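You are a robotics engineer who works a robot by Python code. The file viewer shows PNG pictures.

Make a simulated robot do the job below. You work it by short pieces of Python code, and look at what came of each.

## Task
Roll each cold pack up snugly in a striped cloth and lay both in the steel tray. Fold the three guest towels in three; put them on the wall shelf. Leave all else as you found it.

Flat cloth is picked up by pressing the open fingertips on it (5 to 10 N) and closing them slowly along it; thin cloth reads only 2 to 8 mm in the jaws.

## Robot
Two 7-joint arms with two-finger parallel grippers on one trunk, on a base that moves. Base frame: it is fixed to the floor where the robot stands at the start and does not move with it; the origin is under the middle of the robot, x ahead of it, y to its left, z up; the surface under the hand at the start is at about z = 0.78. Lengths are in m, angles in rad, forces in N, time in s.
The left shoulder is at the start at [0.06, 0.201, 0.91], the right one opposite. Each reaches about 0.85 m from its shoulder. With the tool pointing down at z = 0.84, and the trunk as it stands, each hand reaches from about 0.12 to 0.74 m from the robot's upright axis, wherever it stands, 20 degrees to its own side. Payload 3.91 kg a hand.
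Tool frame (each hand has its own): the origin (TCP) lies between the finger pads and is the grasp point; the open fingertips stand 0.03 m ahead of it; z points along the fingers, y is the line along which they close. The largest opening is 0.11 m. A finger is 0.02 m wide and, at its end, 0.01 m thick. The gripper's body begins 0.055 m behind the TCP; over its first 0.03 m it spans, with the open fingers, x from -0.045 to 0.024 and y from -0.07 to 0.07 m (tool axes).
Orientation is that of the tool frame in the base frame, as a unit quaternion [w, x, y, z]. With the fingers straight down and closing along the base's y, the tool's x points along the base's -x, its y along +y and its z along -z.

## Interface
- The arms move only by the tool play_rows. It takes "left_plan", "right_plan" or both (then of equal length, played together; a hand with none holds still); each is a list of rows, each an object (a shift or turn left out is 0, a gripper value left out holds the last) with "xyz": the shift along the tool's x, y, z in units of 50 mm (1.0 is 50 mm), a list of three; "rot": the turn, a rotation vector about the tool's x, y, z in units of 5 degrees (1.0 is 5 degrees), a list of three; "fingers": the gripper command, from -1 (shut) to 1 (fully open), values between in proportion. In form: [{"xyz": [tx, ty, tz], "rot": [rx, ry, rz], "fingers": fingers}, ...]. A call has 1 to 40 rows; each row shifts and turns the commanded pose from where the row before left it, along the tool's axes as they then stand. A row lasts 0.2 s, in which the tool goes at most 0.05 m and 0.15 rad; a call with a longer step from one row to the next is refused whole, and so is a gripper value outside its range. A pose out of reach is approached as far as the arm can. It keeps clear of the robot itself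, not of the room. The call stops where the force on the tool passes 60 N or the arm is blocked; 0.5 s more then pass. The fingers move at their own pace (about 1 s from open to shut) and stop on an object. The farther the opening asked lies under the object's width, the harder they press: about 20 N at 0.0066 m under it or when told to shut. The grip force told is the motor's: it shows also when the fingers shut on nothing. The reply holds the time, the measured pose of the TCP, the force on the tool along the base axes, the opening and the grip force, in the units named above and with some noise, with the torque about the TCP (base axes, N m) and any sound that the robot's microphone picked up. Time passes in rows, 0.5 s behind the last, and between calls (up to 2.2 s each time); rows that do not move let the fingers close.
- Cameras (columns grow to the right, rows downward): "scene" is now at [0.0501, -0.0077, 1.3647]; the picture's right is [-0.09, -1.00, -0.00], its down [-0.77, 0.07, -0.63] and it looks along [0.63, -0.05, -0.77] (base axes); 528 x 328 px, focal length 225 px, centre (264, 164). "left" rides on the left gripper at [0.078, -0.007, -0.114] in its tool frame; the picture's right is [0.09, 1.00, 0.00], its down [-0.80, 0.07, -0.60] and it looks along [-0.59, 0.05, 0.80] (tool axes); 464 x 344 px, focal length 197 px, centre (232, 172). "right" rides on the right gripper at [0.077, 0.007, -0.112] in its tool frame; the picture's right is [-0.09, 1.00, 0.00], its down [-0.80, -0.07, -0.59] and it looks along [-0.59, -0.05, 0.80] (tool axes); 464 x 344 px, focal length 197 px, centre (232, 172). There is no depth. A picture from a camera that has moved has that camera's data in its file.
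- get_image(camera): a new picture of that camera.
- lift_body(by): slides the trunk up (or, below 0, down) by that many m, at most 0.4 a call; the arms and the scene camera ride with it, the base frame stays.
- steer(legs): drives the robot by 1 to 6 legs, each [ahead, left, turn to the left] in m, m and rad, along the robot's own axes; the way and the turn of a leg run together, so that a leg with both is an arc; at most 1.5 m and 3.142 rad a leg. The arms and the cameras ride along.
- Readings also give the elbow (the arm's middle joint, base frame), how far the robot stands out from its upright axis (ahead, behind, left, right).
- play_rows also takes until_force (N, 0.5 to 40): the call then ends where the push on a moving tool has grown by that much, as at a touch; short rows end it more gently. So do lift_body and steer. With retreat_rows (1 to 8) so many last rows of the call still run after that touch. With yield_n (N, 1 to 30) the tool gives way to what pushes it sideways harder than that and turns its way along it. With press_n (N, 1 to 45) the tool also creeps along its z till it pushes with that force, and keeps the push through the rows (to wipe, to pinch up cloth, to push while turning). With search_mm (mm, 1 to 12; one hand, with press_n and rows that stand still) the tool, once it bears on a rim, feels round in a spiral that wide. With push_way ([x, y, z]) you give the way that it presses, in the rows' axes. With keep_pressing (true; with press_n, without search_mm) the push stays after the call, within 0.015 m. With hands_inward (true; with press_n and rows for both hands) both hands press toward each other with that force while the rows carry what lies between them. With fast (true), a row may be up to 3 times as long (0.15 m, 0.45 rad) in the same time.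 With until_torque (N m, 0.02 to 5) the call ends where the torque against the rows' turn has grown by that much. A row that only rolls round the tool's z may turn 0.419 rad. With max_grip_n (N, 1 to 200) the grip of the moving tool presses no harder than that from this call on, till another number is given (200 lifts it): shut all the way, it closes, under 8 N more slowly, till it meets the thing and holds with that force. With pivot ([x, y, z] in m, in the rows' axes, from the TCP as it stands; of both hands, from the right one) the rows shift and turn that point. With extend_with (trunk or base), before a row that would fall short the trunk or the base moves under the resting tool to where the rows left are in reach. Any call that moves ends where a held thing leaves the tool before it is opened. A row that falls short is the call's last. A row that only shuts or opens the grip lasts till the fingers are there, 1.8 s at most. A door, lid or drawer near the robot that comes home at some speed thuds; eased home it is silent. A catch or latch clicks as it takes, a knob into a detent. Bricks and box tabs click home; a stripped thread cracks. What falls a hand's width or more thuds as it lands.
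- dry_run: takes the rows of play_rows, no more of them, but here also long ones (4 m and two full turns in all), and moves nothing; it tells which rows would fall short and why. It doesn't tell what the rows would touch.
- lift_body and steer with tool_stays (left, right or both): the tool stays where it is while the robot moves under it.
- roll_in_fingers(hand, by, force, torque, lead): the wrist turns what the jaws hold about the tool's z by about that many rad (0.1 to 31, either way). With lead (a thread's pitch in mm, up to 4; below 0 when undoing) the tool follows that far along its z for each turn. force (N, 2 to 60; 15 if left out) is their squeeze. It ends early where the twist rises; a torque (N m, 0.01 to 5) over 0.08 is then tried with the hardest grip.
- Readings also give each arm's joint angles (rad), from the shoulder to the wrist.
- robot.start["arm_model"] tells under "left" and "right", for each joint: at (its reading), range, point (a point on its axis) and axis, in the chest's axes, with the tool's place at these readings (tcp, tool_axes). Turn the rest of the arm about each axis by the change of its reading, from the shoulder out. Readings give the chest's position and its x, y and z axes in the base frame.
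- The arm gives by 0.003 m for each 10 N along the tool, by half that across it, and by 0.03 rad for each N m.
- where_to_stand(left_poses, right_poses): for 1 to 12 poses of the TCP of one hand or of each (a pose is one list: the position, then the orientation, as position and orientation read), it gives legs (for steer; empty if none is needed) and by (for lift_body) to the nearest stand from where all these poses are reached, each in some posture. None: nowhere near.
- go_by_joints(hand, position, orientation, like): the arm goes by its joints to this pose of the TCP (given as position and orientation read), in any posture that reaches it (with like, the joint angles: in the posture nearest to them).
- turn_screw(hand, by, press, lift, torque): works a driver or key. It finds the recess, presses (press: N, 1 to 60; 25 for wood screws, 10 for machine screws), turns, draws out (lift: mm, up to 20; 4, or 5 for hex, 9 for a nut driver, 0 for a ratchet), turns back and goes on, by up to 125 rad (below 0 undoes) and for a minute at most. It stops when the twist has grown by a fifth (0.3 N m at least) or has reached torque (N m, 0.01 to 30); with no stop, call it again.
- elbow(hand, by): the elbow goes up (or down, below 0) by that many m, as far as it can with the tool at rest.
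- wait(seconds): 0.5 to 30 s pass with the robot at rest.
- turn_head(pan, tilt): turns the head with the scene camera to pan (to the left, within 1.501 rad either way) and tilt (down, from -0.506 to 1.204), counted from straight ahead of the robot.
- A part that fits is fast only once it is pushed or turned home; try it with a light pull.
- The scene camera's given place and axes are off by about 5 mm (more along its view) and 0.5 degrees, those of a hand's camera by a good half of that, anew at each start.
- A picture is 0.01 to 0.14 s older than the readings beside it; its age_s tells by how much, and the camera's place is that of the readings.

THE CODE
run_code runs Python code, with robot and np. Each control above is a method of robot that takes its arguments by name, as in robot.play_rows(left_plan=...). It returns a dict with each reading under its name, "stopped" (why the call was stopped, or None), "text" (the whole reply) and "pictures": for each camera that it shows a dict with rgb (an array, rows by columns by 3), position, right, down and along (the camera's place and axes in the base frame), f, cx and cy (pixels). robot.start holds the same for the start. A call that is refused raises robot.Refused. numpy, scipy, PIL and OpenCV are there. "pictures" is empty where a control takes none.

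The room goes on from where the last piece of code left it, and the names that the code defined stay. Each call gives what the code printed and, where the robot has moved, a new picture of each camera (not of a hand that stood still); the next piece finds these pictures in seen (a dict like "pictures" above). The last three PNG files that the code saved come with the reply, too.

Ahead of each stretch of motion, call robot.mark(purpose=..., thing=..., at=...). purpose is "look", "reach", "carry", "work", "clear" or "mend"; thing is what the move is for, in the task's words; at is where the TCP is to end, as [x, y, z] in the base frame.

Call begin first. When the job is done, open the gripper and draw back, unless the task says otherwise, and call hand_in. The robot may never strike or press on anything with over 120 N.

Request:
begin()

```text
The code runs in /workdir/runs/start0.
clock: 0.0
left_position: [0.4425, 0.0495, 1.0117]
left_orientation: [0.0, 0.0, 1.0, 0.0]
left_contact_force: [0.0, 0.0, 0.0]
left_wrist_torque: [0.0, 0.0, 0.0]
left_opening: 0.11
left_grasp_force: 0.1
left_joint angles: [-0.637, 0.459, -0.091, 1.328, -0.257, 1.545, 0.581]
left_elbow: [0.18, 0.222, 1.225]
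right_position: [0.3445, -0.3607, 0.9786]
right_orientation: [0.0, 0.001, 1.0, -0.001]
right_contact_force: [0.0, 0.0, 0.0]
right_wrist_torque: [0.0, 0.0, 0.0]
right_opening: 0.11
right_grasp_force: 0.1
right_joint angles: [0.07, -0.068, -0.112, 1.719, -0.356, 1.431, -0.141]
right_elbow: [0.037, -0.316, 1.227]
trunk travel left (down, up): [-0.354, 0.236]
robot x, y, heading: [0.0033, -0.0021, -0.001]
stands out: [0.5, 0.29, 0.3, 0.43]
chest position: [0.0012, -0.0006, 0.9097]
chest axes: [[1.0, 0.0, -0.0013], [0.0, 1.0, 0.0007], [0.0013, -0.0007, 1.0]]
head pan, tilt: [-0.087, 0.885]
at 0 s; pictures: scene, right, left
```

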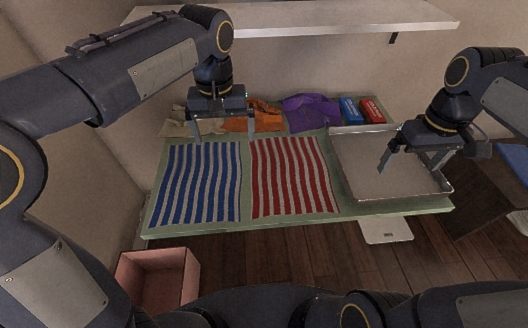

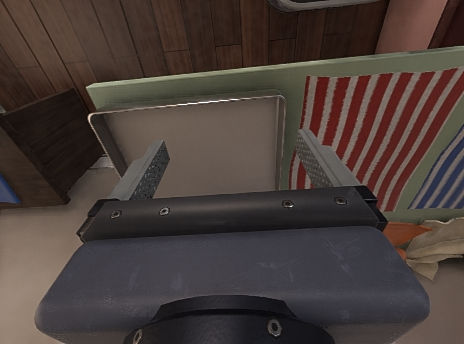

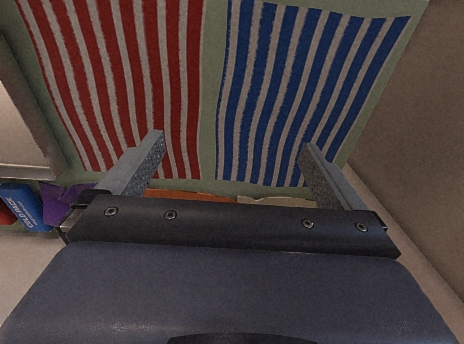

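```python
import pprint, os
from PIL import Image
s=robot.start
print([k for k in s.keys()])
print(s.get('text'))
pprint.pprint(s['arm_model'])
for c,p in s['pictures'].items():
    print(c,{k:v for k,v in p.items() if k!='rgb'})
def big(p,name,box=None,k=3):
    im=Image.fromarray(np.asarray(p['rgb']).astype('uint8'))
    if box: im=im.crop(box)
    im=im.resize((int(im.width*k),int(im.height*k)),Image.LANCZOS); im.save(name)
big(s['pictures']['scene'],'a.png',(110,60,480,260),4)
big(s['pictures']['scene'],'b.png',None,3)
print([m for m in dir(robot) if not m.startswith('_')])
```

```text
['stopped', 'text', 'clock', 'left_position', 'left_orientation', 'left_contact_force', 'left_wrist_torque', 'left_opening', 'left_grasp_force', 'left_joint angles', 'left_elbow', 'right_position', 'right_orientation', 'right_contact_force', 'right_wrist_torque', 'right_opening', 'right_grasp_force', 'right_joint angles', 'right_elbow', 'trunk travel left (down, up)', 'robot x, y, heading', 'stands out', 'chest position', 'chest axes', 'head pan, tilt', 'pictures', 'arm_model']
clock: 0.0
left_position: [0.4425, 0.0495, 1.0117]
left_orientation: [0.0, 0.0, 1.0, 0.0]
left_contact_force: [0.0, 0.0, 0.0]
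left_wrist_torque: [0.0, 0.0, 0.0]
left_opening: 0.11
left_grasp_force: 0.1
left_joint angles: [-0.637, 0.459, -0.091, 1.328, -0.257, 1.545, 0.581]
left_elbow: [0.18, 0.222, 1.225]
right_position: [0.3445, -0.3607, 0.9786]
right_orientation: [0.0, 0.001, 1.0, -0.001]
right_contact_force: [0.0, 0.0, 0.0]
right_wrist_torque: [0.0, 0.0, 0.0]
right_opening: 0.11
right_grasp_force: 0.1
right_joint angles: [0.07, -0.068, -0.112, 1.719, -0.356, 1.431, -0.141]
right_elbow: [0.037, -0.316, 1.227]
trunk travel left (down, up): [-0.354, 0.236]
robot x, y, heading: [0.0033, -0.0021, -0.001]
stands out: [0.5, 0.29, 0.3, 0.43]
chest position: [0.0012, -0.0006, 0.9097]
chest axes: [[1.0, 0.0, -0.0013], [0.0, 1.0, 0.0007], [0.0013, -0.0007, 1.0]]
head pan, tilt: [-0.087, 0.885]
{'left': {'at': [-0.63687,
                 0.4585,
                 -0.09093,
                 1.32732,
                 -0.25726,
                 1.54444,
                 0.58189],
          'axis': [[-0.0013, 0.3435, 0.9392],
                   [0.5951, 0.755, -0.2754],
                   [-0.3546, -0.0609, -0.9331],
                   [0.5272, 0.8112, -0.2532],
                   [-0.835, 0.5498, 0.0231],
                   [0.55, 0.8352, 0.0012],
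                   [-0.0035, 0.0008, 1.0]],
          'point': [[0.059, 0.1467, -0.151],
                    [0.0588, 0.202, 0.0002],
                    [0.0947, 0.2082, 0.0948],
                    [0.1786, 0.2226, 0.3155],
                    [0.262, 0.1677, 0.3132],
                    [0.4391, 0.051, 0.3083],
                    [0.4394, 0.051, 0.2383]],
          'range': [[-2.25147, 2.25147],
                    [-1.46608, 2.05949],
                    [-2.56563, 2.56563],
                    [0.03491, 2.6529],
                    [-2.86234, 2.86234],
                    [-2.00713, 2.00713],
                    [-3.00197, 3.00197]],
          'slides': [False, False, False, False, False, False, False],
          'tcp': [0.4398, 0.0509, 0.1033],
          'tool_axes': [[-1.0, 0.0005, -0.0035],
                        [0.0005, 1.0, -0.0008],
                        [0.0035, -0.0008, -1.0]]},
 'right': {'at': [0.07051,
                  -0.06824,
                  -0.11205,
                  1.71897,
                  -0.3564,
                  1.43169,
                  -0.14102],
           'axis': [[0.0013, 0.3423, -0.9396],
                    [0.0699, 0.9373, 0.3415],
                    [-0.0692, -0.337, 0.939],
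                    [0.1807, 0.9214, 0.344],
                    [0.9806, -0.1417, -0.1357],
                    [0.1428, 0.9898, -0.0018],
                    [0.0027, -0.0022, -1.0]],
           'point': [[0.059, -0.1457, -0.1508],
                     [0.0588, -0.2008, 0.0004],
                     [0.0518, -0.235, 0.0956],
                     [0.0354, -0.3147, 0.3178],
                     [0.1333, -0.3288, 0.3043],
                     [0.3413, -0.3589, 0.2755],
                     [0.3415, -0.3591, 0.2055]],
           'range': [[-2.25147, 2.25147],
                     [-1.46608, 2.05949],
                     [-2.56563, 2.56563],
                     [0.03491, 2.6529],
                     [-2.86234, 2.86234],
                     [-2.00713, 2.00713],
                     [-3.00197, 3.00197]],
           'slides': [False, False, False, False, False, False, False],
           'tcp': [0.3419, -0.3594, 0.0705],
           'tool_axes': [[-1.0, 0.0022, -0.0027],
                         [0.0022, 1.0, -0.0022],
                         [0.0027, -0.0022, -1.0]]}}
scene {'position': array([ 0.0501, -0.0077,  1.3647]), 'right': array([-8.670e-02, -9.962e-01, -6.000e-04]), 'down': array([-0.7715,  0.0675, -0.6327]), 'along': array([ 0.6303, -0.0544, -0.7744]), 'f': 225.0, 'cx': 264.0, 'cy': 164.0, 'age_s': 0.034}
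right {'position': array([ 0.2676, -0.3533,  1.0908]), 'right': array([ 8.88e-02,  9.96e-01, -3.00e-04]), 'down': array([ 0.8007, -0.0712,  0.5948]), 'along': array([ 0.5925, -0.0531, -0.8038]), 'f': 197.4, 'cx': 232.0, 'cy': 172.0, 'age_s': 0.047}
left {'position': array([0.3644, 0.0428, 1.1243]), 'right': array([-8.860e-02,  9.961e-01,  7.000e-04]), 'down': array([0.8001, 0.0707, 0.5957]), 'along': array([ 0.5933,  0.0533, -0.8032]), 'f': 197.4, 'cx': 232.0, 'cy': 172.0, 'age_s': 0.032}
['Refused', 'start']
at 0 s; pictures: a.png, b.png
```

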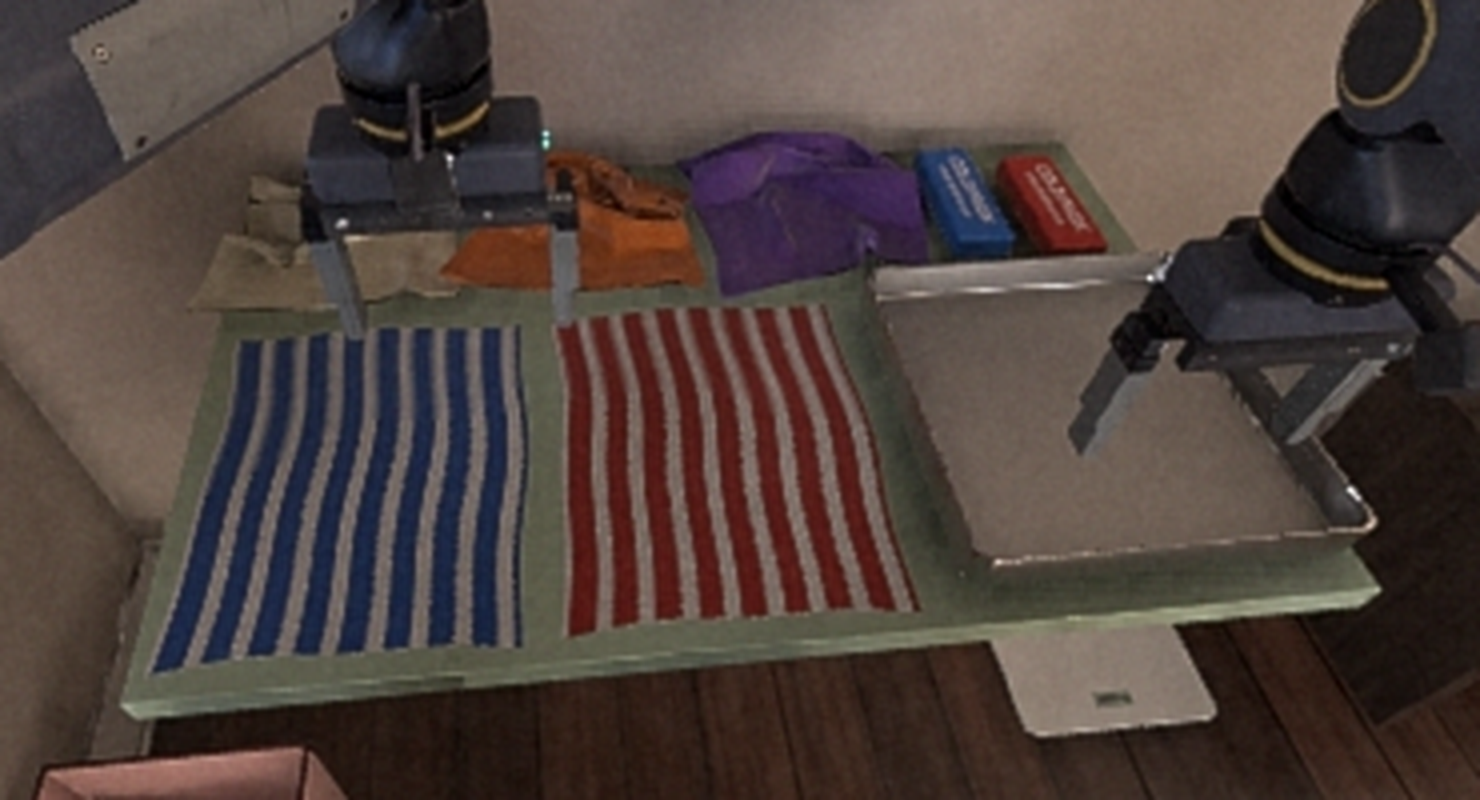

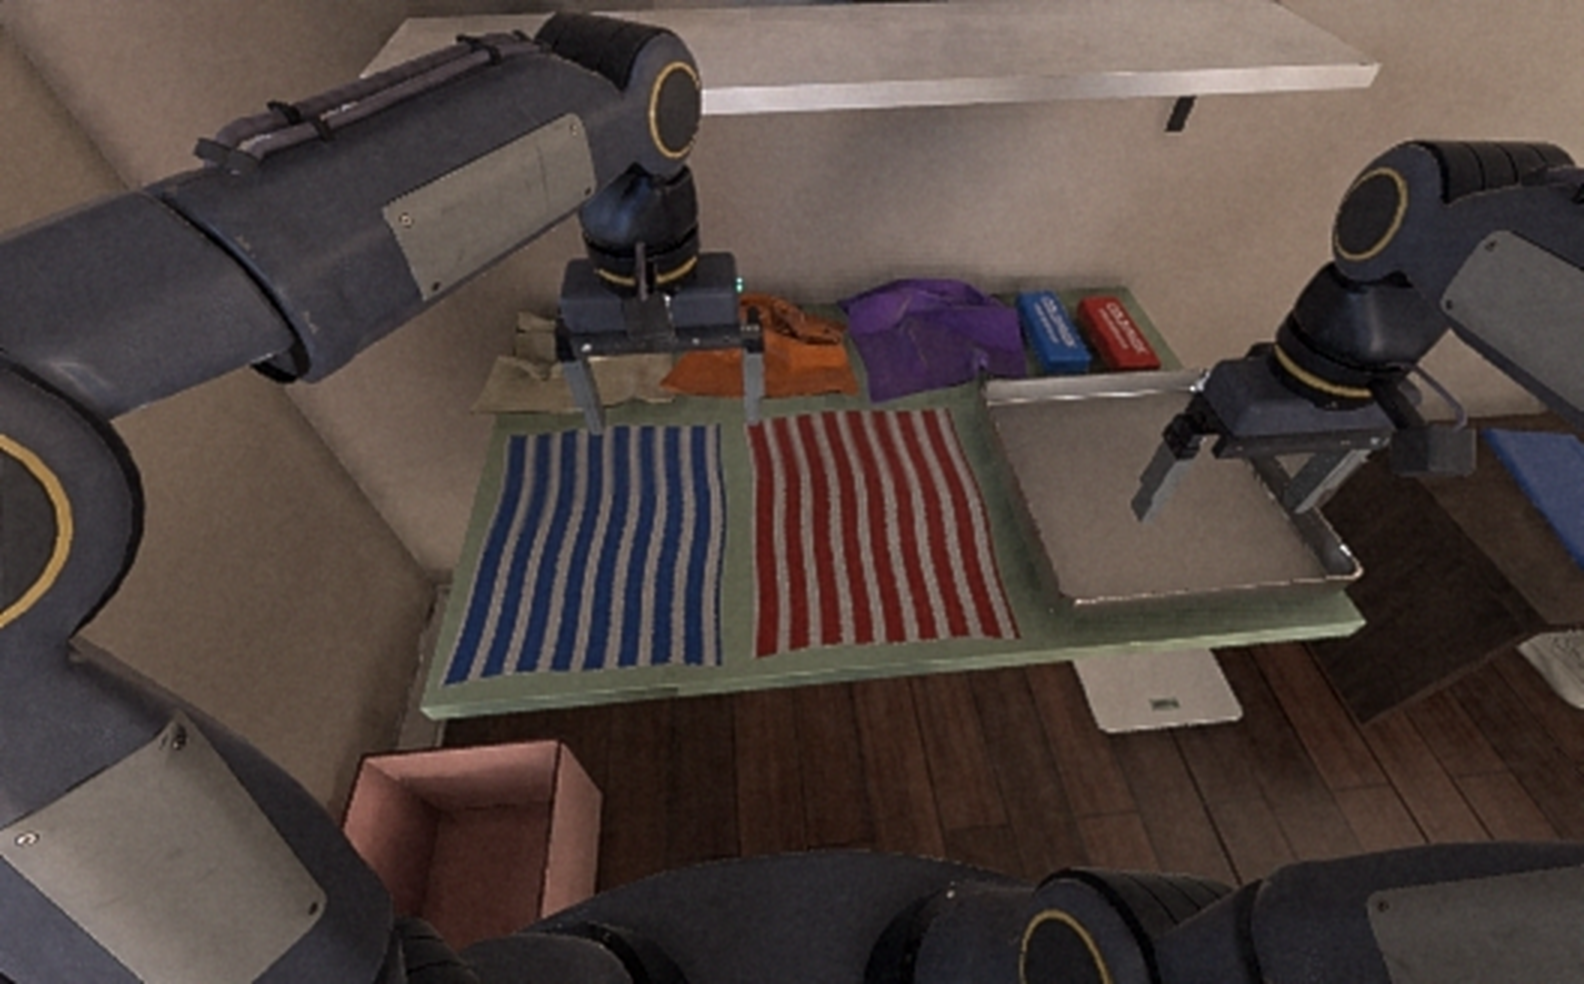

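```python
import cv2
from scipy.spatial.transform import Rotation as Rot
from PIL import ImageDraw
ZT=0.78
def ray(p,u,v):
    d=np.array(p['along'])+np.array(p['right'])*(u-p['cx'])/p['f']+np.array(p['down'])*(v-p['cy'])/p['f']
    return d/np.linalg.norm(d)
def P(p,u,v,z=None):
    z=ZT if z is None else z
    d=ray(p,u,v); o=np.array(p['position']); return o+d*(z-o[2])/d[2]
def proj(p,X):
    X=np.asarray(X,float)-np.array(p['position'])
    w=X@np.array(p['along'])
    return np.stack([p['cx']+p['f']*(X@np.array(p['right']))/w,p['cy']+p['f']*(X@np.array(p['down']))/w],-1)
def tri(*obs):
    A=np.zeros((3,3));b=np.zeros(3)
    for p,u,v in obs:
        d=ray(p,u,v);M=np.eye(3)-np.outer(d,d);A+=M;b+=M@np.array(p['position'])
    X=np.linalg.solve(A,b)
    return X,[np.round(proj(p,X)-[u,v],1) for p,u,v in obs]
def shot(cam,n=4):
    ps=[robot.get_image(camera=cam)['pictures'][cam] for i in range(n)]
    p=dict(ps[-1]); p['rgb']=np.mean([np.asarray(q['rgb'],float) for q in ps],0); return p
def enh(a,g=0.75):
    return (255*(np.clip(np.asarray(a,float),0,255)/255)**g).astype('uint8')
def big(p,name,box=None,k=3,g=0.75,grid=None):
    im=Image.fromarray(enh(p['rgb'],g))
    if box: im=im.crop(box)
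    else: box=(0,0,im.width,im.height)
    im=im.resize((int(im.width*k),int(im.height*k)),Image.BICUBIC)
    if grid:
        d=ImageDraw.Draw(im)
        for u in range((box[0]//grid+1)*grid,box[2],grid):
            X=(u-box[0]+.5)*k; d.line([X,0,X,8],fill='yellow'); d.text((X+2,8),str(u),fill='yellow')
        for v in range((box[1]//grid+1)*grid,box[3],grid):
            Y=(v-box[1]+.5)*k; d.line([0,Y,8,Y],fill='yellow'); d.text((10,Y-4),str(v),fill='yellow')
    im.save(name)
def ortho(p,name,x0=0.25,x1=0.95,y0=-0.6,y1=0.45,z=None,res=1400,g=0.75,step=0.05,marks=()):
    z=ZT if z is None else z
    W=int((y1-y0)*res);H=int((x1-x0)*res)
    ys=y1-(np.arange(W)+.5)/res; xs=x1-(np.arange(H)+.5)/res
    X=np.stack(list(np.meshgrid(xs,ys,indexing='ij'))+[np.full((H,W),z)],-1)
    uv=proj(p,X).astype('float32')
    bad=((X-np.array(p['position']))@np.array(p['along']))<=0.01
    uv[bad]=-100
    a=cv2.remap(enh(p['rgb'],g),uv[...,0],uv[...,1],cv2.INTER_CUBIC)
    im=Image.fromarray(a);d=ImageDraw.Draw(im)
    gx=np.arange(np.ceil(x0/step),x1/step)*step; gy=np.arange(np.ceil(y0/step),y1/step)*step
    for x in gx:
        d.text((2,(x1-x)*res-5),'%.2f'%x,fill='yellow')
        for y in gy:
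            u=(y1-y)*res;v=(x1-x)*res
            d.line([u-3,v,u+3,v],fill='cyan');d.line([u,v-3,u,v+3],fill='cyan')
    for y in gy: d.text(((y1-y)*res-12,2),'%.2f'%y,fill='yellow')
    for m in marks:
        u=(y1-m[1])*res;v=(x1-m[0])*res; d.ellipse([u-4,v-4,u+4,v+4],outline='lime')
    if name: im.save(name)
    return im
S0=shot('scene',8);L0=shot('left',6);R0=shot('right',6)
ortho(S0,'a.png')
ortho(L0,'b.png')
ortho(R0,'c.png')
```

```text
at 0 s; pictures: a.png, b.png, c.png
```

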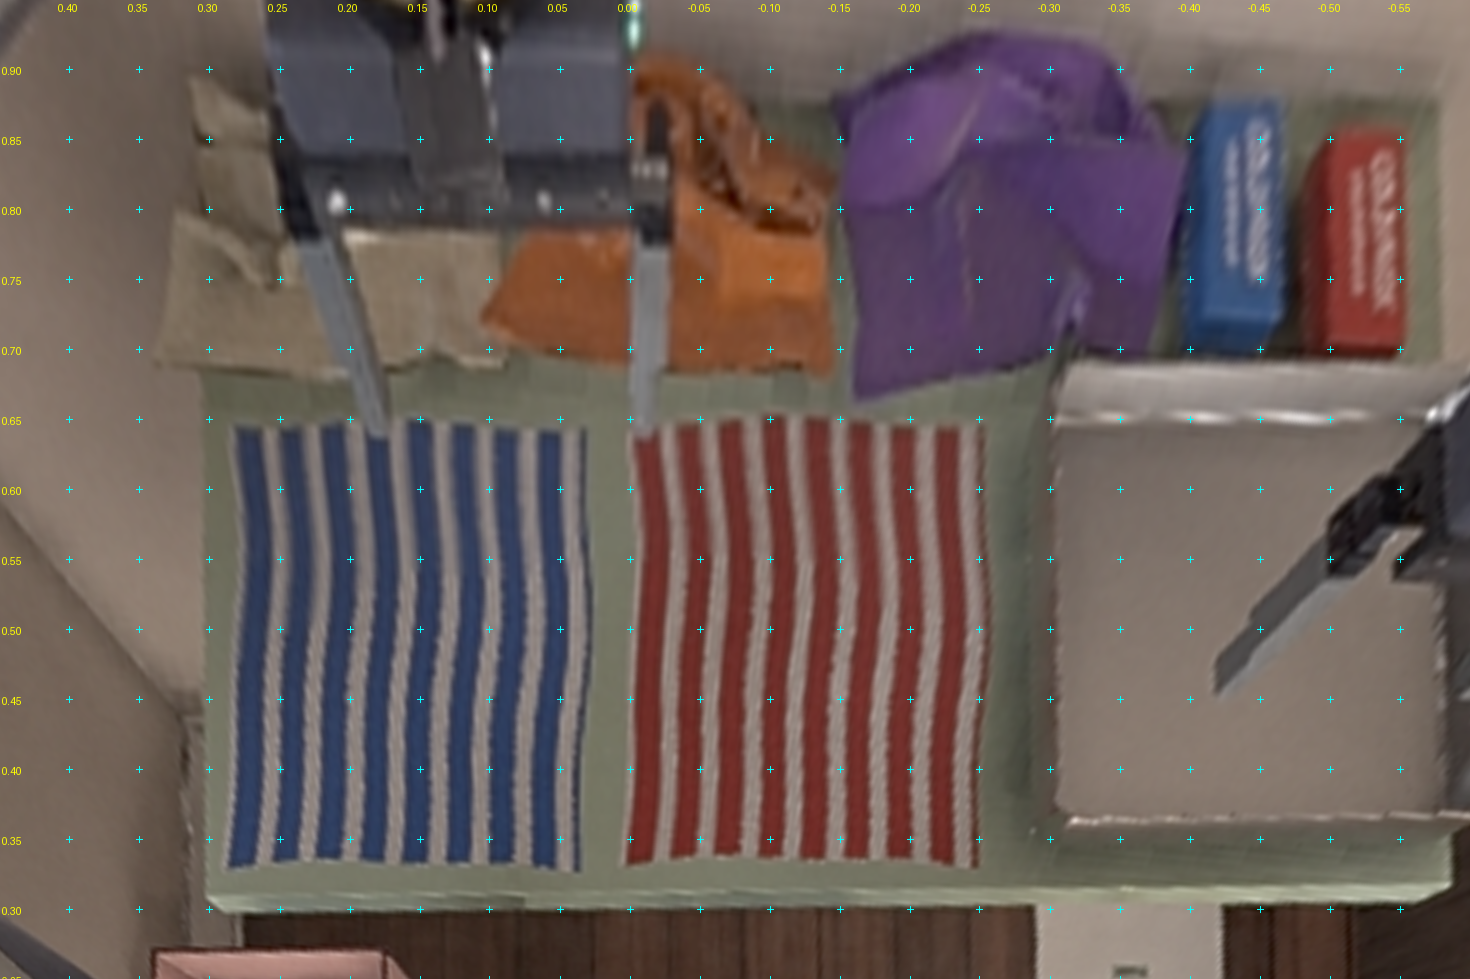

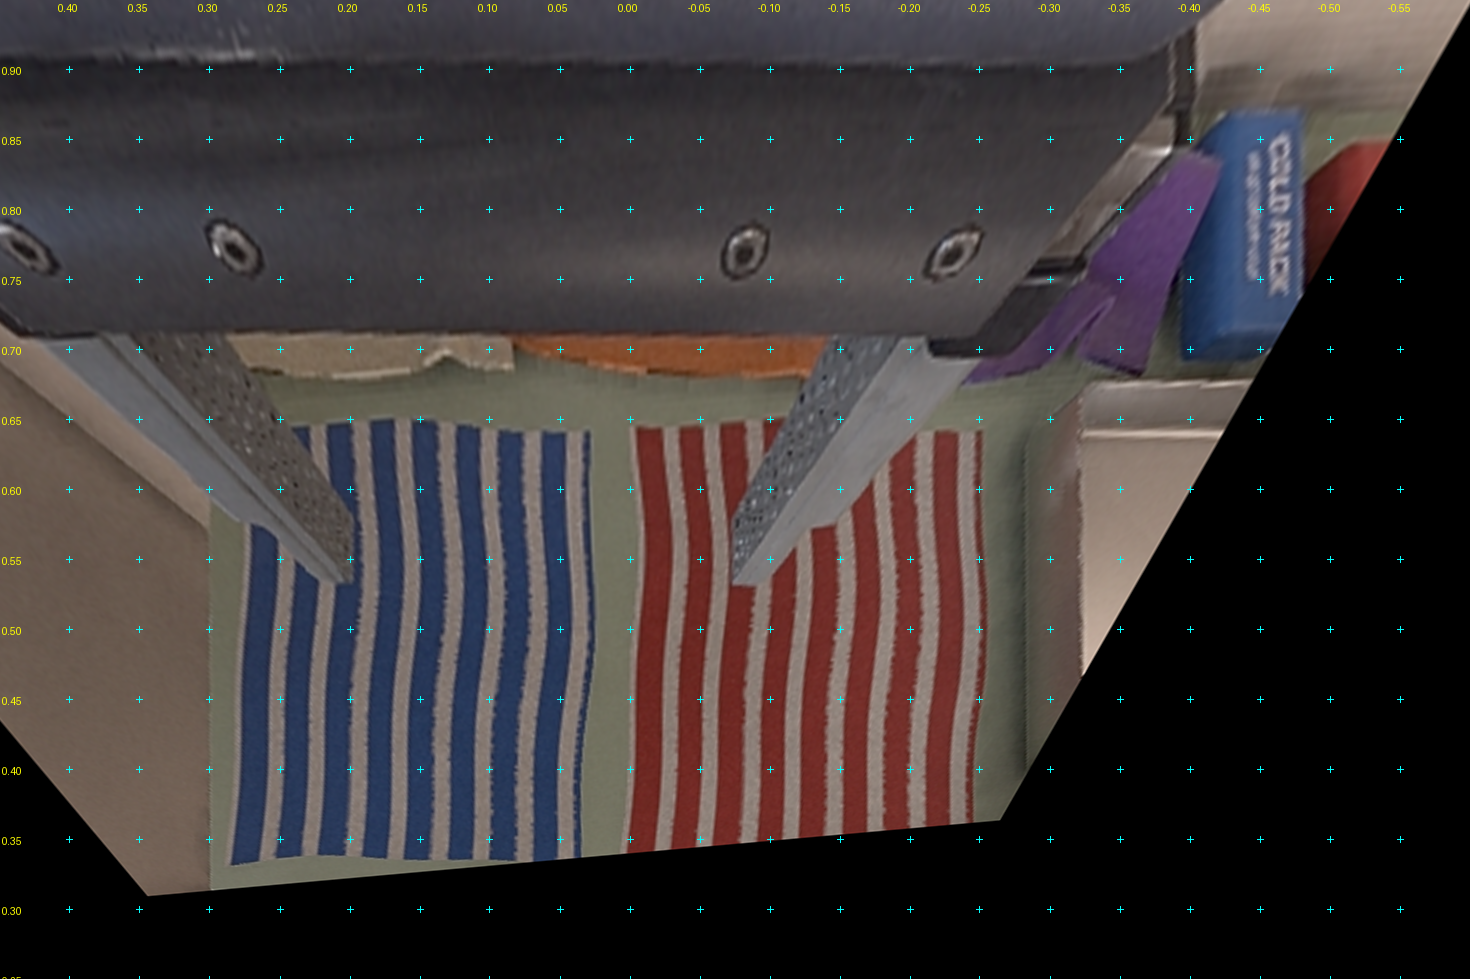

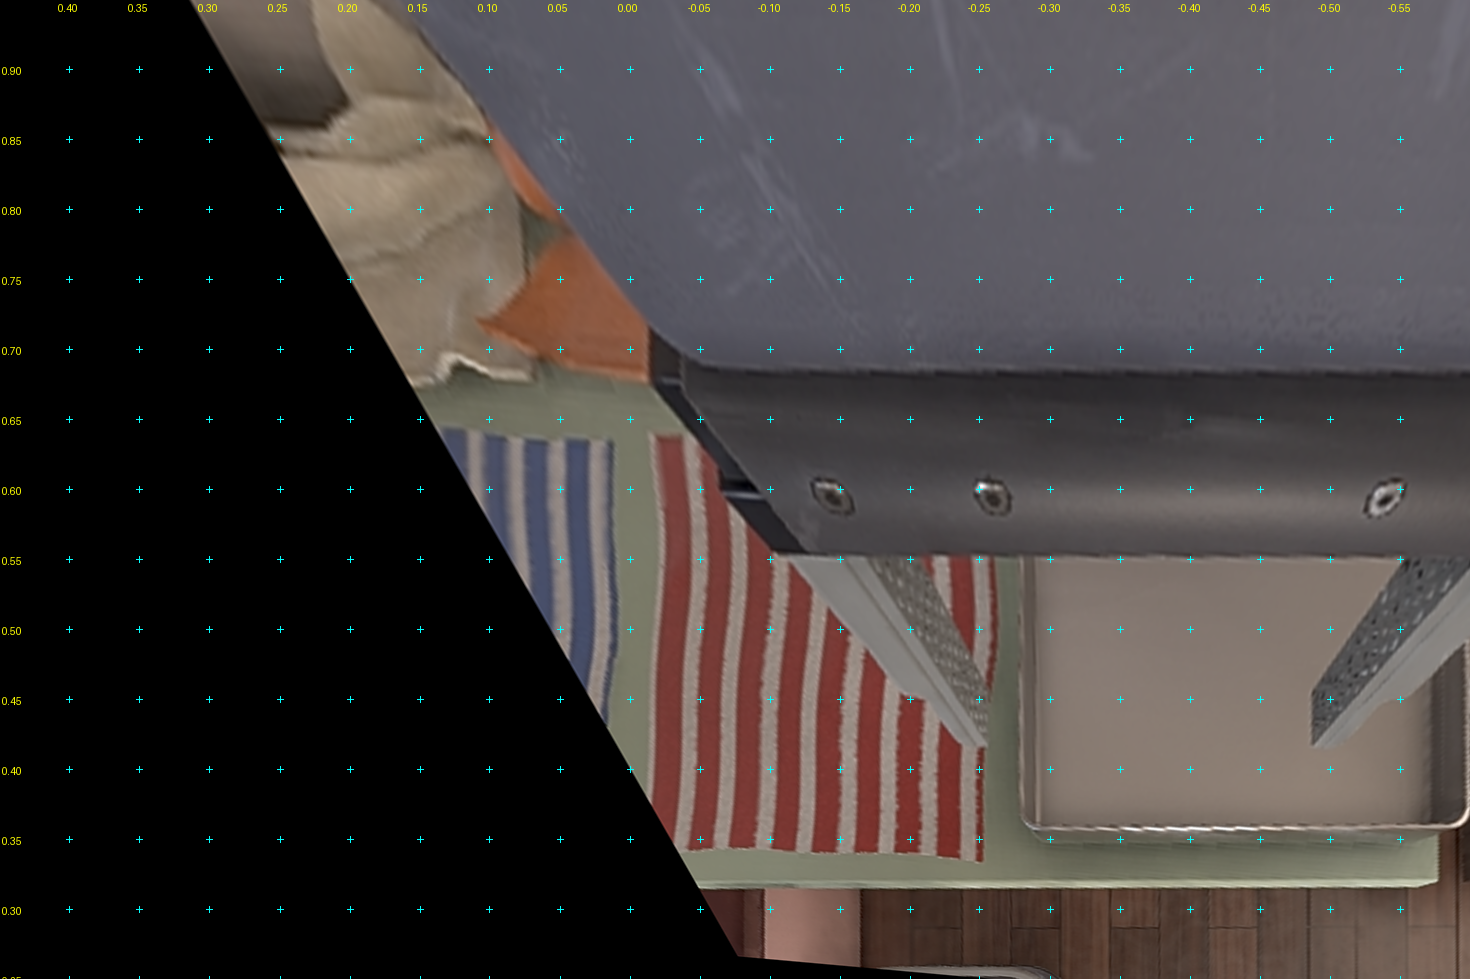

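```python
big(S0,'a.png',(270,80,410,150),10,grid=10)
big(L0,'b.png',(0,160,120,250),10,grid=10)
big(S0,'c.png',(100,0,480,60),4,grid=20)
for z in (1.1,1.15,1.2,1.25):
    print(z,[np.round(P(S0,u,v,z),3) for u,v in [(459,21),(236,30),(136,6),(121,24),(424,0)]])
```

```text
1.1 [array([ 0.792, -0.69 ,  1.1  ]), array([0.783, 0.012, 1.1  ]), array([1.031, 0.365, 1.1  ]), array([0.861, 0.366, 1.1  ]), array([ 1.005, -0.693,  1.1  ])]
1.15 [array([ 0.652, -0.561,  1.15 ]), array([0.645, 0.008, 1.15 ]), array([0.845, 0.295, 1.15 ]), array([0.708, 0.295, 1.15 ]), array([ 0.824, -0.564,  1.15 ])]
1.2 [array([ 0.512, -0.432,  1.2  ]), array([0.506, 0.004, 1.2  ]), array([0.66 , 0.225, 1.2  ]), array([0.555, 0.225, 1.2  ]), array([ 0.644, -0.434,  1.2  ])]
1.25 [array([ 0.372, -0.303,  1.25 ]), array([3.68e-01, 1.00e-03, 1.25e+00]), array([0.475, 0.154, 1.25 ]), array([0.402, 0.154, 1.25 ]), array([ 0.464, -0.305,  1.25 ])]
at 0 s; pictures: a.png, b.png, c.png
```

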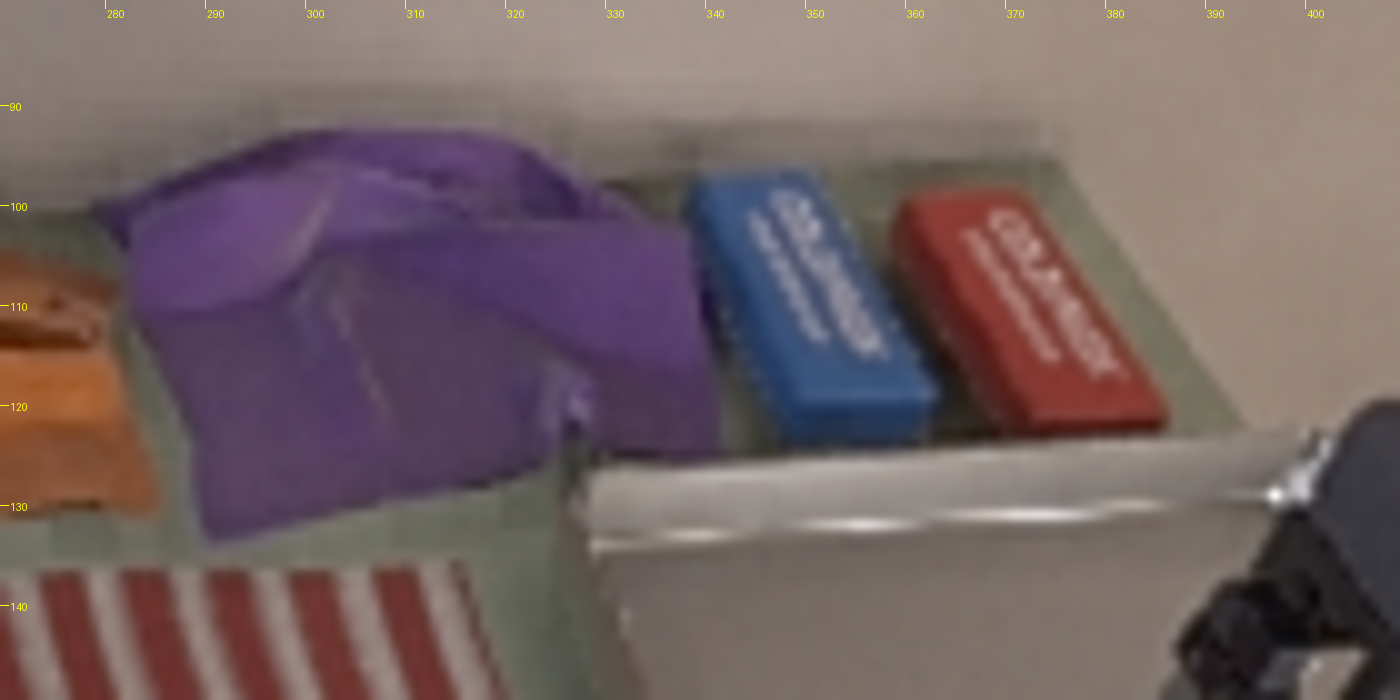

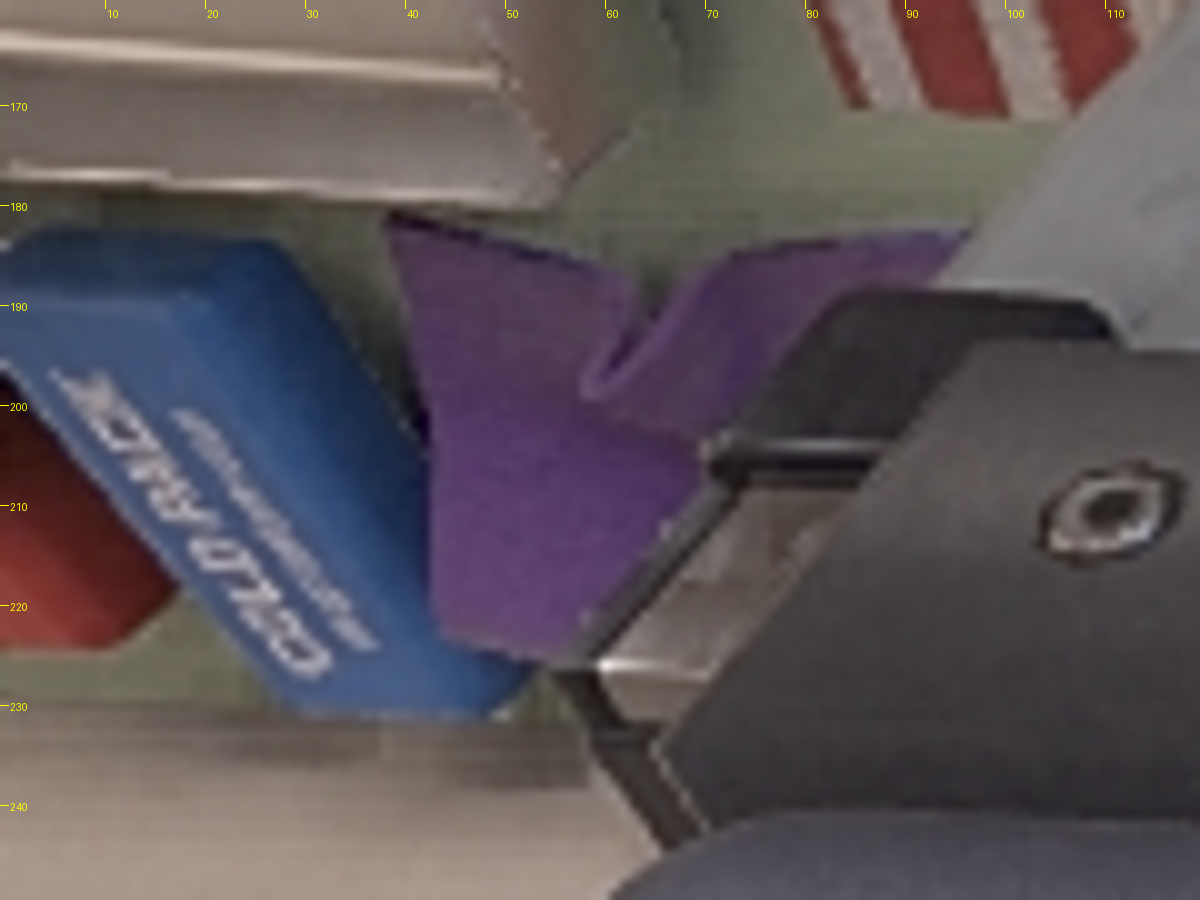

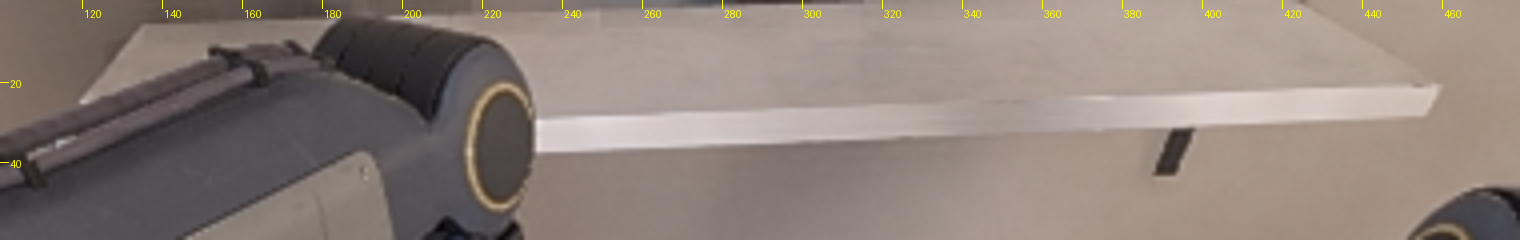

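```python
def fromortho(p,x,y,z=0.78): 
    return (p,)+tuple(proj(p,[x,y,z]))
def o2w(u,v): return 0.95-v/1400,0.45-u/1400
for nm,obs in dict(redfarleft=[(S0,(629,428)),(L0,(631,427)),(R0,(651,435))],
                   bluefarright=[(S0,(586,428)),(L0,(591,431)),(R0,(613,439))],
                   rednearright=[(S0,(979,867)),(R0,(984,861))],
                   bluenearleft=[(S0,(227,868)),(L0,(229,865))],
                   orangetip=[(S0,(481,320)),(R0,(476,322))]).items():
    X,e=tri(*[fromortho(p,*o2w(*uv)) for p,uv in obs]); print(nm,X.round(4),e)
print(tri((S0,347,119.8),(L0,19.5,188.5)))
print(tri((S0,350,96.6),(L0,28,230.5)))
print(tri((S0,339,97),(L0,48,231)))
print(tri((S0,348,124.2),(L0,27,183.5)))
for z in (0.795,0.80,0.805):
    print(z,[P(S0,u,v,z).round(3)[:2] for u,v in [(347.3,119.8),(363,118.8),(350.2,96.4),(338.6,97)]])
    print(z,[P(S0,u,v,z).round(3)[:2] for u,v in [(371.5,122),(386.3,121.3),(371.7,98),(359.5,99)]])
print(robot.where_to_stand(right_poses=[[0.76,-0.42,0.80,0,0,1,0],[0.75,-0.51,0.80,0,0,1,0],[0.34,-0.12,0.80,0,0,1,0]]))
```

```text
redfarleft [ 0.6552 -0.0008  0.7678] [array([0.5, 0.2]), array([0.6, 0.1]), array([0.2, 0.4])]
bluefarright [0.6544 0.0296 0.7666] [array([0.8, 0.6]), array([1. , 0.6]), array([0.3, 0.6])]
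rednearright [ 0.335  -0.2515  0.774 ] [array([-0.2, -0.4]), array([-0.3, -0.9])]
bluenearleft [0.3318 0.2896 0.7759] [array([0.1, 0. ]), array([0.2, 0.1])]
orangetip [0.7166 0.1058 0.7833] [array([-0. ,  0.2]), array([0. , 0.3])]
(array([ 0.67423313, -0.37054753,  0.81935115]), [array([-0.1,  0.8]), array([-0.8,  1.5])])
(array([ 0.82918993, -0.43700912,  0.81115952]), [array([-0. ,  0.6]), array([-0.3,  1.1])])
(array([ 0.83161298, -0.3911668 ,  0.80910971]), [array([0. , 0.9]), array([-0.4,  1.5])])
(array([ 0.68905238, -0.38937314,  0.7856965 ]), [array([-0.1,  0.5]), array([-0.4,  0.8])])
0.795 [array([ 0.707, -0.39 ]), array([ 0.707, -0.453]), array([ 0.858, -0.452]), array([ 0.858, -0.401])]
0.795 [array([ 0.686, -0.479]), array([ 0.685, -0.537]), array([ 0.838, -0.541]), array([ 0.836, -0.486])]
0.8 [array([ 0.701, -0.387]), array([ 0.702, -0.449]), array([ 0.851, -0.449]), array([ 0.851, -0.398])]
0.8 [array([ 0.68 , -0.475]), array([ 0.679, -0.533]), array([ 0.831, -0.536]), array([ 0.829, -0.482])]
0.805 [array([ 0.695, -0.383]), array([ 0.696, -0.445]), array([ 0.844, -0.445]), array([ 0.844, -0.394])]
0.805 [array([ 0.675, -0.471]), array([ 0.674, -0.528]), array([ 0.825, -0.531]), array([ 0.822, -0.477])]
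{'stopped': None, 'text': 'legs: [[0.225, -0.15, 0.0]]\nby: -0.1', 'legs': [[0.225, -0.15, 0.0]], 'by': -0.1, 'pictures': {}}
at 0 s; pictures: scene
```

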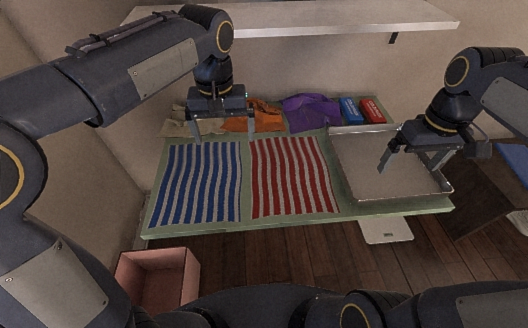

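```python
from scipy.interpolate import PchipInterpolator, CubicSpline
from scipy.spatial.transform import Slerp
from scipy.optimize import least_squares
ZT=0.772
ST=dict(robot.start)
def upd(r,show=True):
    for k,v in r.items():
        if k not in('pictures',): ST[k]=v
    if show: brief(r)
    return r
def brief(r):
    print('t',r.get('clock'),'stopped:',r.get('stopped'))
    for h in('left','right'):
        if h+'_position' in r:
            print(' ',h,r[h+'_position'],'F',r.get(h+'_contact_force'),'open',r.get(h+'_opening'),'g',r.get(h+'_grasp_force'),'elb',r.get(h+'_elbow'))
    known=('left_','right_','clock','trunk travel','robot x','stands out','chest','head pan')
    for l in r['text'].split('\n'):
        if l.strip() and not l.startswith(known): print('  >',l)
def q2R(q): return Rot.from_quat([q[1],q[2],q[3],q[0]])
def R2q(R): x,y,z,w=R.as_quat(); return [float(w),float(x),float(y),float(z)]
def pose(h): return np.array(ST[h+'_position'],float),q2R(ST[h+'_orientation'])
RD=q2R([0,0,1,0])
def ori(yaw=0,fwd=0,left=0):
    # yaw about base z (deg), then lean the fingers forward (+x) and to the left (+y)
    return Rot.from_euler('y',-fwd,degrees=True)*Rot.from_euler('x',left,degrees=True)*Rot.from_euler('z',yaw,degrees=True)*RD
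def fg(w): return float(np.clip(2*w/0.11-1,-1,1))
def tip2tcp(p,R): return np.array(p,float)-0.03*R.apply([0,0,1])
def tip(h): p,R=pose(h); return p+0.03*R.apply([0,0,1])
def curve(start,wps):
    ps=[start[0]]+[np.array(w[0],float) for w in wps]; Rs=[start[1]]+[w[1] for w in wps]
    c=[0]
    for i in range(1,len(ps)):
        c.append(c[-1]+max(np.linalg.norm(ps[i]-ps[i-1])/0.05,(Rs[i-1].inv()*Rs[i]).magnitude()/0.15,1e-3))
    return np.array(ps),Rs,np.array(c)
def ease(n,a=0.25,b=0.3):
    t=(np.arange(400)+.5)/400; v=np.minimum(1,np.minimum(0.25+0.75*t/a,0.15+0.85*(1-t)/b))
    s=np.concatenate([[0],np.cumsum(v)]); s/=s[-1]
    return np.interp(np.arange(1,n+1)/n,np.linspace(0,1,401),s)
def sample(start,wps,n,c=None,w0=None,lin=False):
    ps,Rs,cc=curve(start,wps); c=cc if c is None else c
    s=np.clip((np.arange(1,n+1)/n if lin else ease(n))*c[-1],0,c[-1])
    pp=PchipInterpolator(c,ps)(s); RR=Slerp(c,Rot.concatenate(Rs))(s)
    ws=[w[2] if len(w)>2 else None for w in wps]
    if all(w is None for w in ws): ww=[None]*n
    else:
        l=[w0]
        for w in ws: l.append(l[-1] if w is None else w)
        ww=np.interp(s,c,l)
    return [(pp[i],RR[i],ww[i]) for i in range(n)]
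def torows(start,seq):
    p,R=start; rows=[]
    for q,Q,w in seq:
        d=R.inv().apply(q-p); r=(R.inv()*Q).as_rotvec()
        row={'xyz':[float(x) for x in d/0.05],'rot':[float(x) for x in np.degrees(r)/5]}
        if w is not None: row['fingers']=fg(w)
        rows.append(row); p,R=q,Q
    return rows
def rowmax(rows): return max(max(np.linalg.norm(r['xyz']),np.linalg.norm(r['rot'])*np.radians(5)/0.15) for r in rows)
WC={'left':0.11,'right':0.11}
def build(left=None,right=None,v=0.9,hold=0,sync=False,nmin=2,lin=False,starts=None):
    W={h:w for h,w in(('left',left),('right',right)) if w}
    st={h:(starts[h] if starts and h in starts else pose(h)) for h in W}
    c=None
    if sync: c=np.concatenate([[0],np.cumsum(np.max([np.diff(curve(st[h],W[h])[2]) for h in W],0))])
    n=nmin
    while True:
        seq={h:sample(st[h],W[h],n,c,WC[h],lin) for h in W}
        rows={h:torows(st[h],seq[h]) for h in W}
        if max(rowmax(r) for r in rows.values())<=v or n>200: break
        n+=1
    for h in W: rows[h]+= [{'xyz':[0,0,0]} for i in range(hold)]
    return {h+'_plan':r for h,r in rows.items()},seq
def play(pl,show=True,**kw):
    n=len(next(iter(pl.values()))); r=None
    for i in range(0,n,40):
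        r=robot.play_rows(**{k:v[i:i+40] for k,v in pl.items()},**kw); upd(r,False)
        for k,v in pl.items():
            for row in v[i:i+40]:
                if 'fingers' in row: WC[k[:-5]]=(row['fingers']+1)*0.055
        if r['stopped']: break
    if show: print('rows',n); brief(r)
    return r
def go(left=None,right=None,v=0.9,hold=0,sync=False,nmin=2,lin=False,show=True,**kw):
    pl,seq=build(left,right,v,hold,sync,nmin,lin); return play(pl,show,**kw)
def dry(left=None,right=None,v=0.9,sync=False):
    pl,seq=build(left,right,v,0,sync); n=len(next(iter(pl.values())))
    if n>40: pl,seq=build(left,right,v*n/38,0,sync)
    print('dry',n,robot.dry_run(**pl)['text'])
AM=robot.start['arm_model']
def fk(h,q,chest=None):
    m=AM[h]; R=np.eye(3); t=np.zeros(3); pts=[]
    for a,pt,q0,qq in zip(m['axis'],m['point'],m['at'],q):
        pts.append(R@np.array(pt)+t)
        a=np.array(a)/np.linalg.norm(a); Ri=Rot.from_rotvec(a*(qq-q0)).as_matrix(); ti=np.array(pt)-Ri@np.array(pt)
        t=R@ti+t; R=R@Ri
    c=np.array(ST['chest position'] if chest is None else chest)
    return R@np.array(m['tcp'])+t+c, Rot.from_matrix(R@np.array(m['tool_axes']).T), np.array(pts)+c
def ik(h,p,R,chest=None,q0=None):
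    q0=np.array(ST[h+'_joint angles'] if q0 is None else q0); rg=np.array(AM[h]['range'])
    def f(q):
        a,B,_=fk(h,q,chest); return np.concatenate([a-p,0.2*(B*R.inv()).as_rotvec(),0.002*(q-q0)])
    s=least_squares(f,np.clip(q0,rg[:,0]+.06,rg[:,1]-.06),bounds=(rg[:,0]+.05,rg[:,1]-.05))
    return s.x,np.linalg.norm(s.fun[:6]),fk(h,s.x,chest)[2]
ch=[0.10,-0.05,0.91]
for h,p,R in [('right',[0.755,-0.505,0.802],ori(0,20)),('right',[0.775,-0.42,0.802],ori(0,20)),('right',[0.45,-0.127,0.805],ori(90,0,20)),('right',[0.45,0.155,0.805],ori(90,0,20)),
   ('right',[0.35,0.075,0.803],ori(90)),('right',[0.64,0.075,0.803],ori(90)),('left',[0.35,-0.05,0.803],ori(-90)),('left',[0.64,-0.05,0.803],ori(-90)),('right',[0.38,0.075,0.803],ori(90,40)),('right',[0.47,0.075,0.83],ori(90,-40)),('left',[0.47,-0.05,0.83],ori(-90,-40))]:
    q,e,pts=ik(h,np.array(p),R,ch); print(h,p,q.round(2),round(e,4),'elb',pts[3].round(2),'wr',pts[5].round(2))
```

```text
right [0.755, -0.505, 0.802] [ 0.38  0.87  0.01  0.87 -0.22  0.96 -0.36] 0.0 elb [ 0.4  -0.42  1.08] wr [ 0.68 -0.5   0.99]
right [0.775, -0.42, 0.802] [ 0.22  0.88 -0.03  0.95 -0.28  0.9  -0.17] 0.0 elb [ 0.41 -0.38  1.09] wr [ 0.7  -0.42  0.99]
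right [0.45, -0.127, 0.805] [ 0.12  0.4   0.46  2.15 -0.28  0.65 -1.04] 0.0001 elb [ 0.29 -0.37  1.2 ] wr [ 0.45 -0.2   1.  ]
right [0.45, 0.155, 0.805] [-0.61  0.92  0.38  1.6  -0.47  0.71 -0.36] 0.0 elb [ 0.38 -0.18  1.16] wr [0.45 0.08 1.  ]
right [0.35, 0.075, 0.803] [-0.79  0.78  0.35  1.86 -0.51  0.93 -0.09] 0.0 elb [ 0.33 -0.17  1.19] wr [0.35 0.07 1.01]
right [0.64, 0.075, 0.803] [-0.54  1.19  0.19  0.87 -0.47  1.33 -0.77] 0.0001 elb [ 0.43 -0.14  1.08] wr [0.64 0.07 1.01]
left [0.35, -0.05, 0.803] [-0.58  0.49  0.33  2.2  -0.51  0.82 -0.25] 0.0 elb [0.29 0.17 1.22] wr [ 0.35 -0.05  1.01]
left [0.64, -0.05, 0.803] [-0.32  0.95  0.21  1.23 -0.53  1.19 -0.86] 0.0 elb [0.42 0.14 1.12] wr [ 0.64 -0.05  1.01]
right [0.38, 0.075, 0.803] [-1.06  0.83  0.29  2.04 -1.32  1.03  0.73] 0.0001 elb [ 0.28 -0.12  1.2 ] wr [0.25 0.07 0.96]
right [0.47, 0.075, 0.83] [-0.46  1.15  0.38  1.1  -0.09  1.67 -0.66] 0.0001 elb [ 0.44 -0.17  1.09] wr [0.6  0.07 0.99]
left [0.47, -0.05, 0.83] [-0.22  0.93  0.38  1.42 -0.17  1.61 -0.8 ] 0.0 elb [0.42 0.17 1.12] wr [ 0.6  -0.05  0.99]
at 0 s; pictures: none, as the robot has not moved
```

```python
robot.mark(purpose='reach',thing='red cold pack',at=[0.445,-0.41,0.98])
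r=upd(robot.steer(legs=[[0.10,-0.05,0]]))
print(ST['robot x, y, heading'],ST['chest position'])
S1=shot('scene',6);R1=shot('right',4);L1=shot('left',4)
big(S1,'a.png',None,3,grid=20); ortho(R1,'b.png',x0=0.3,x1=0.75,y0=-0.65,y1=-0.1,res=2000)
```

```text
t 1.6 stopped: None
  left [0.5452, -0.001, 1.0115] F [0.8, 0.1, 0.1] open 0.11 g 0.1 elb [0.283, 0.171, 1.225]
  right [0.4461, -0.4106, 0.9784] F [-0.2, -0.4, 0.0] open 0.11 g 0.0 elb [0.139, -0.365, 1.227]
[0.1009, -0.0529, 0.001] [0.1033, -0.0504, 0.9097]
at 2 s; pictures: scene, right, left, a.png, b.png
```

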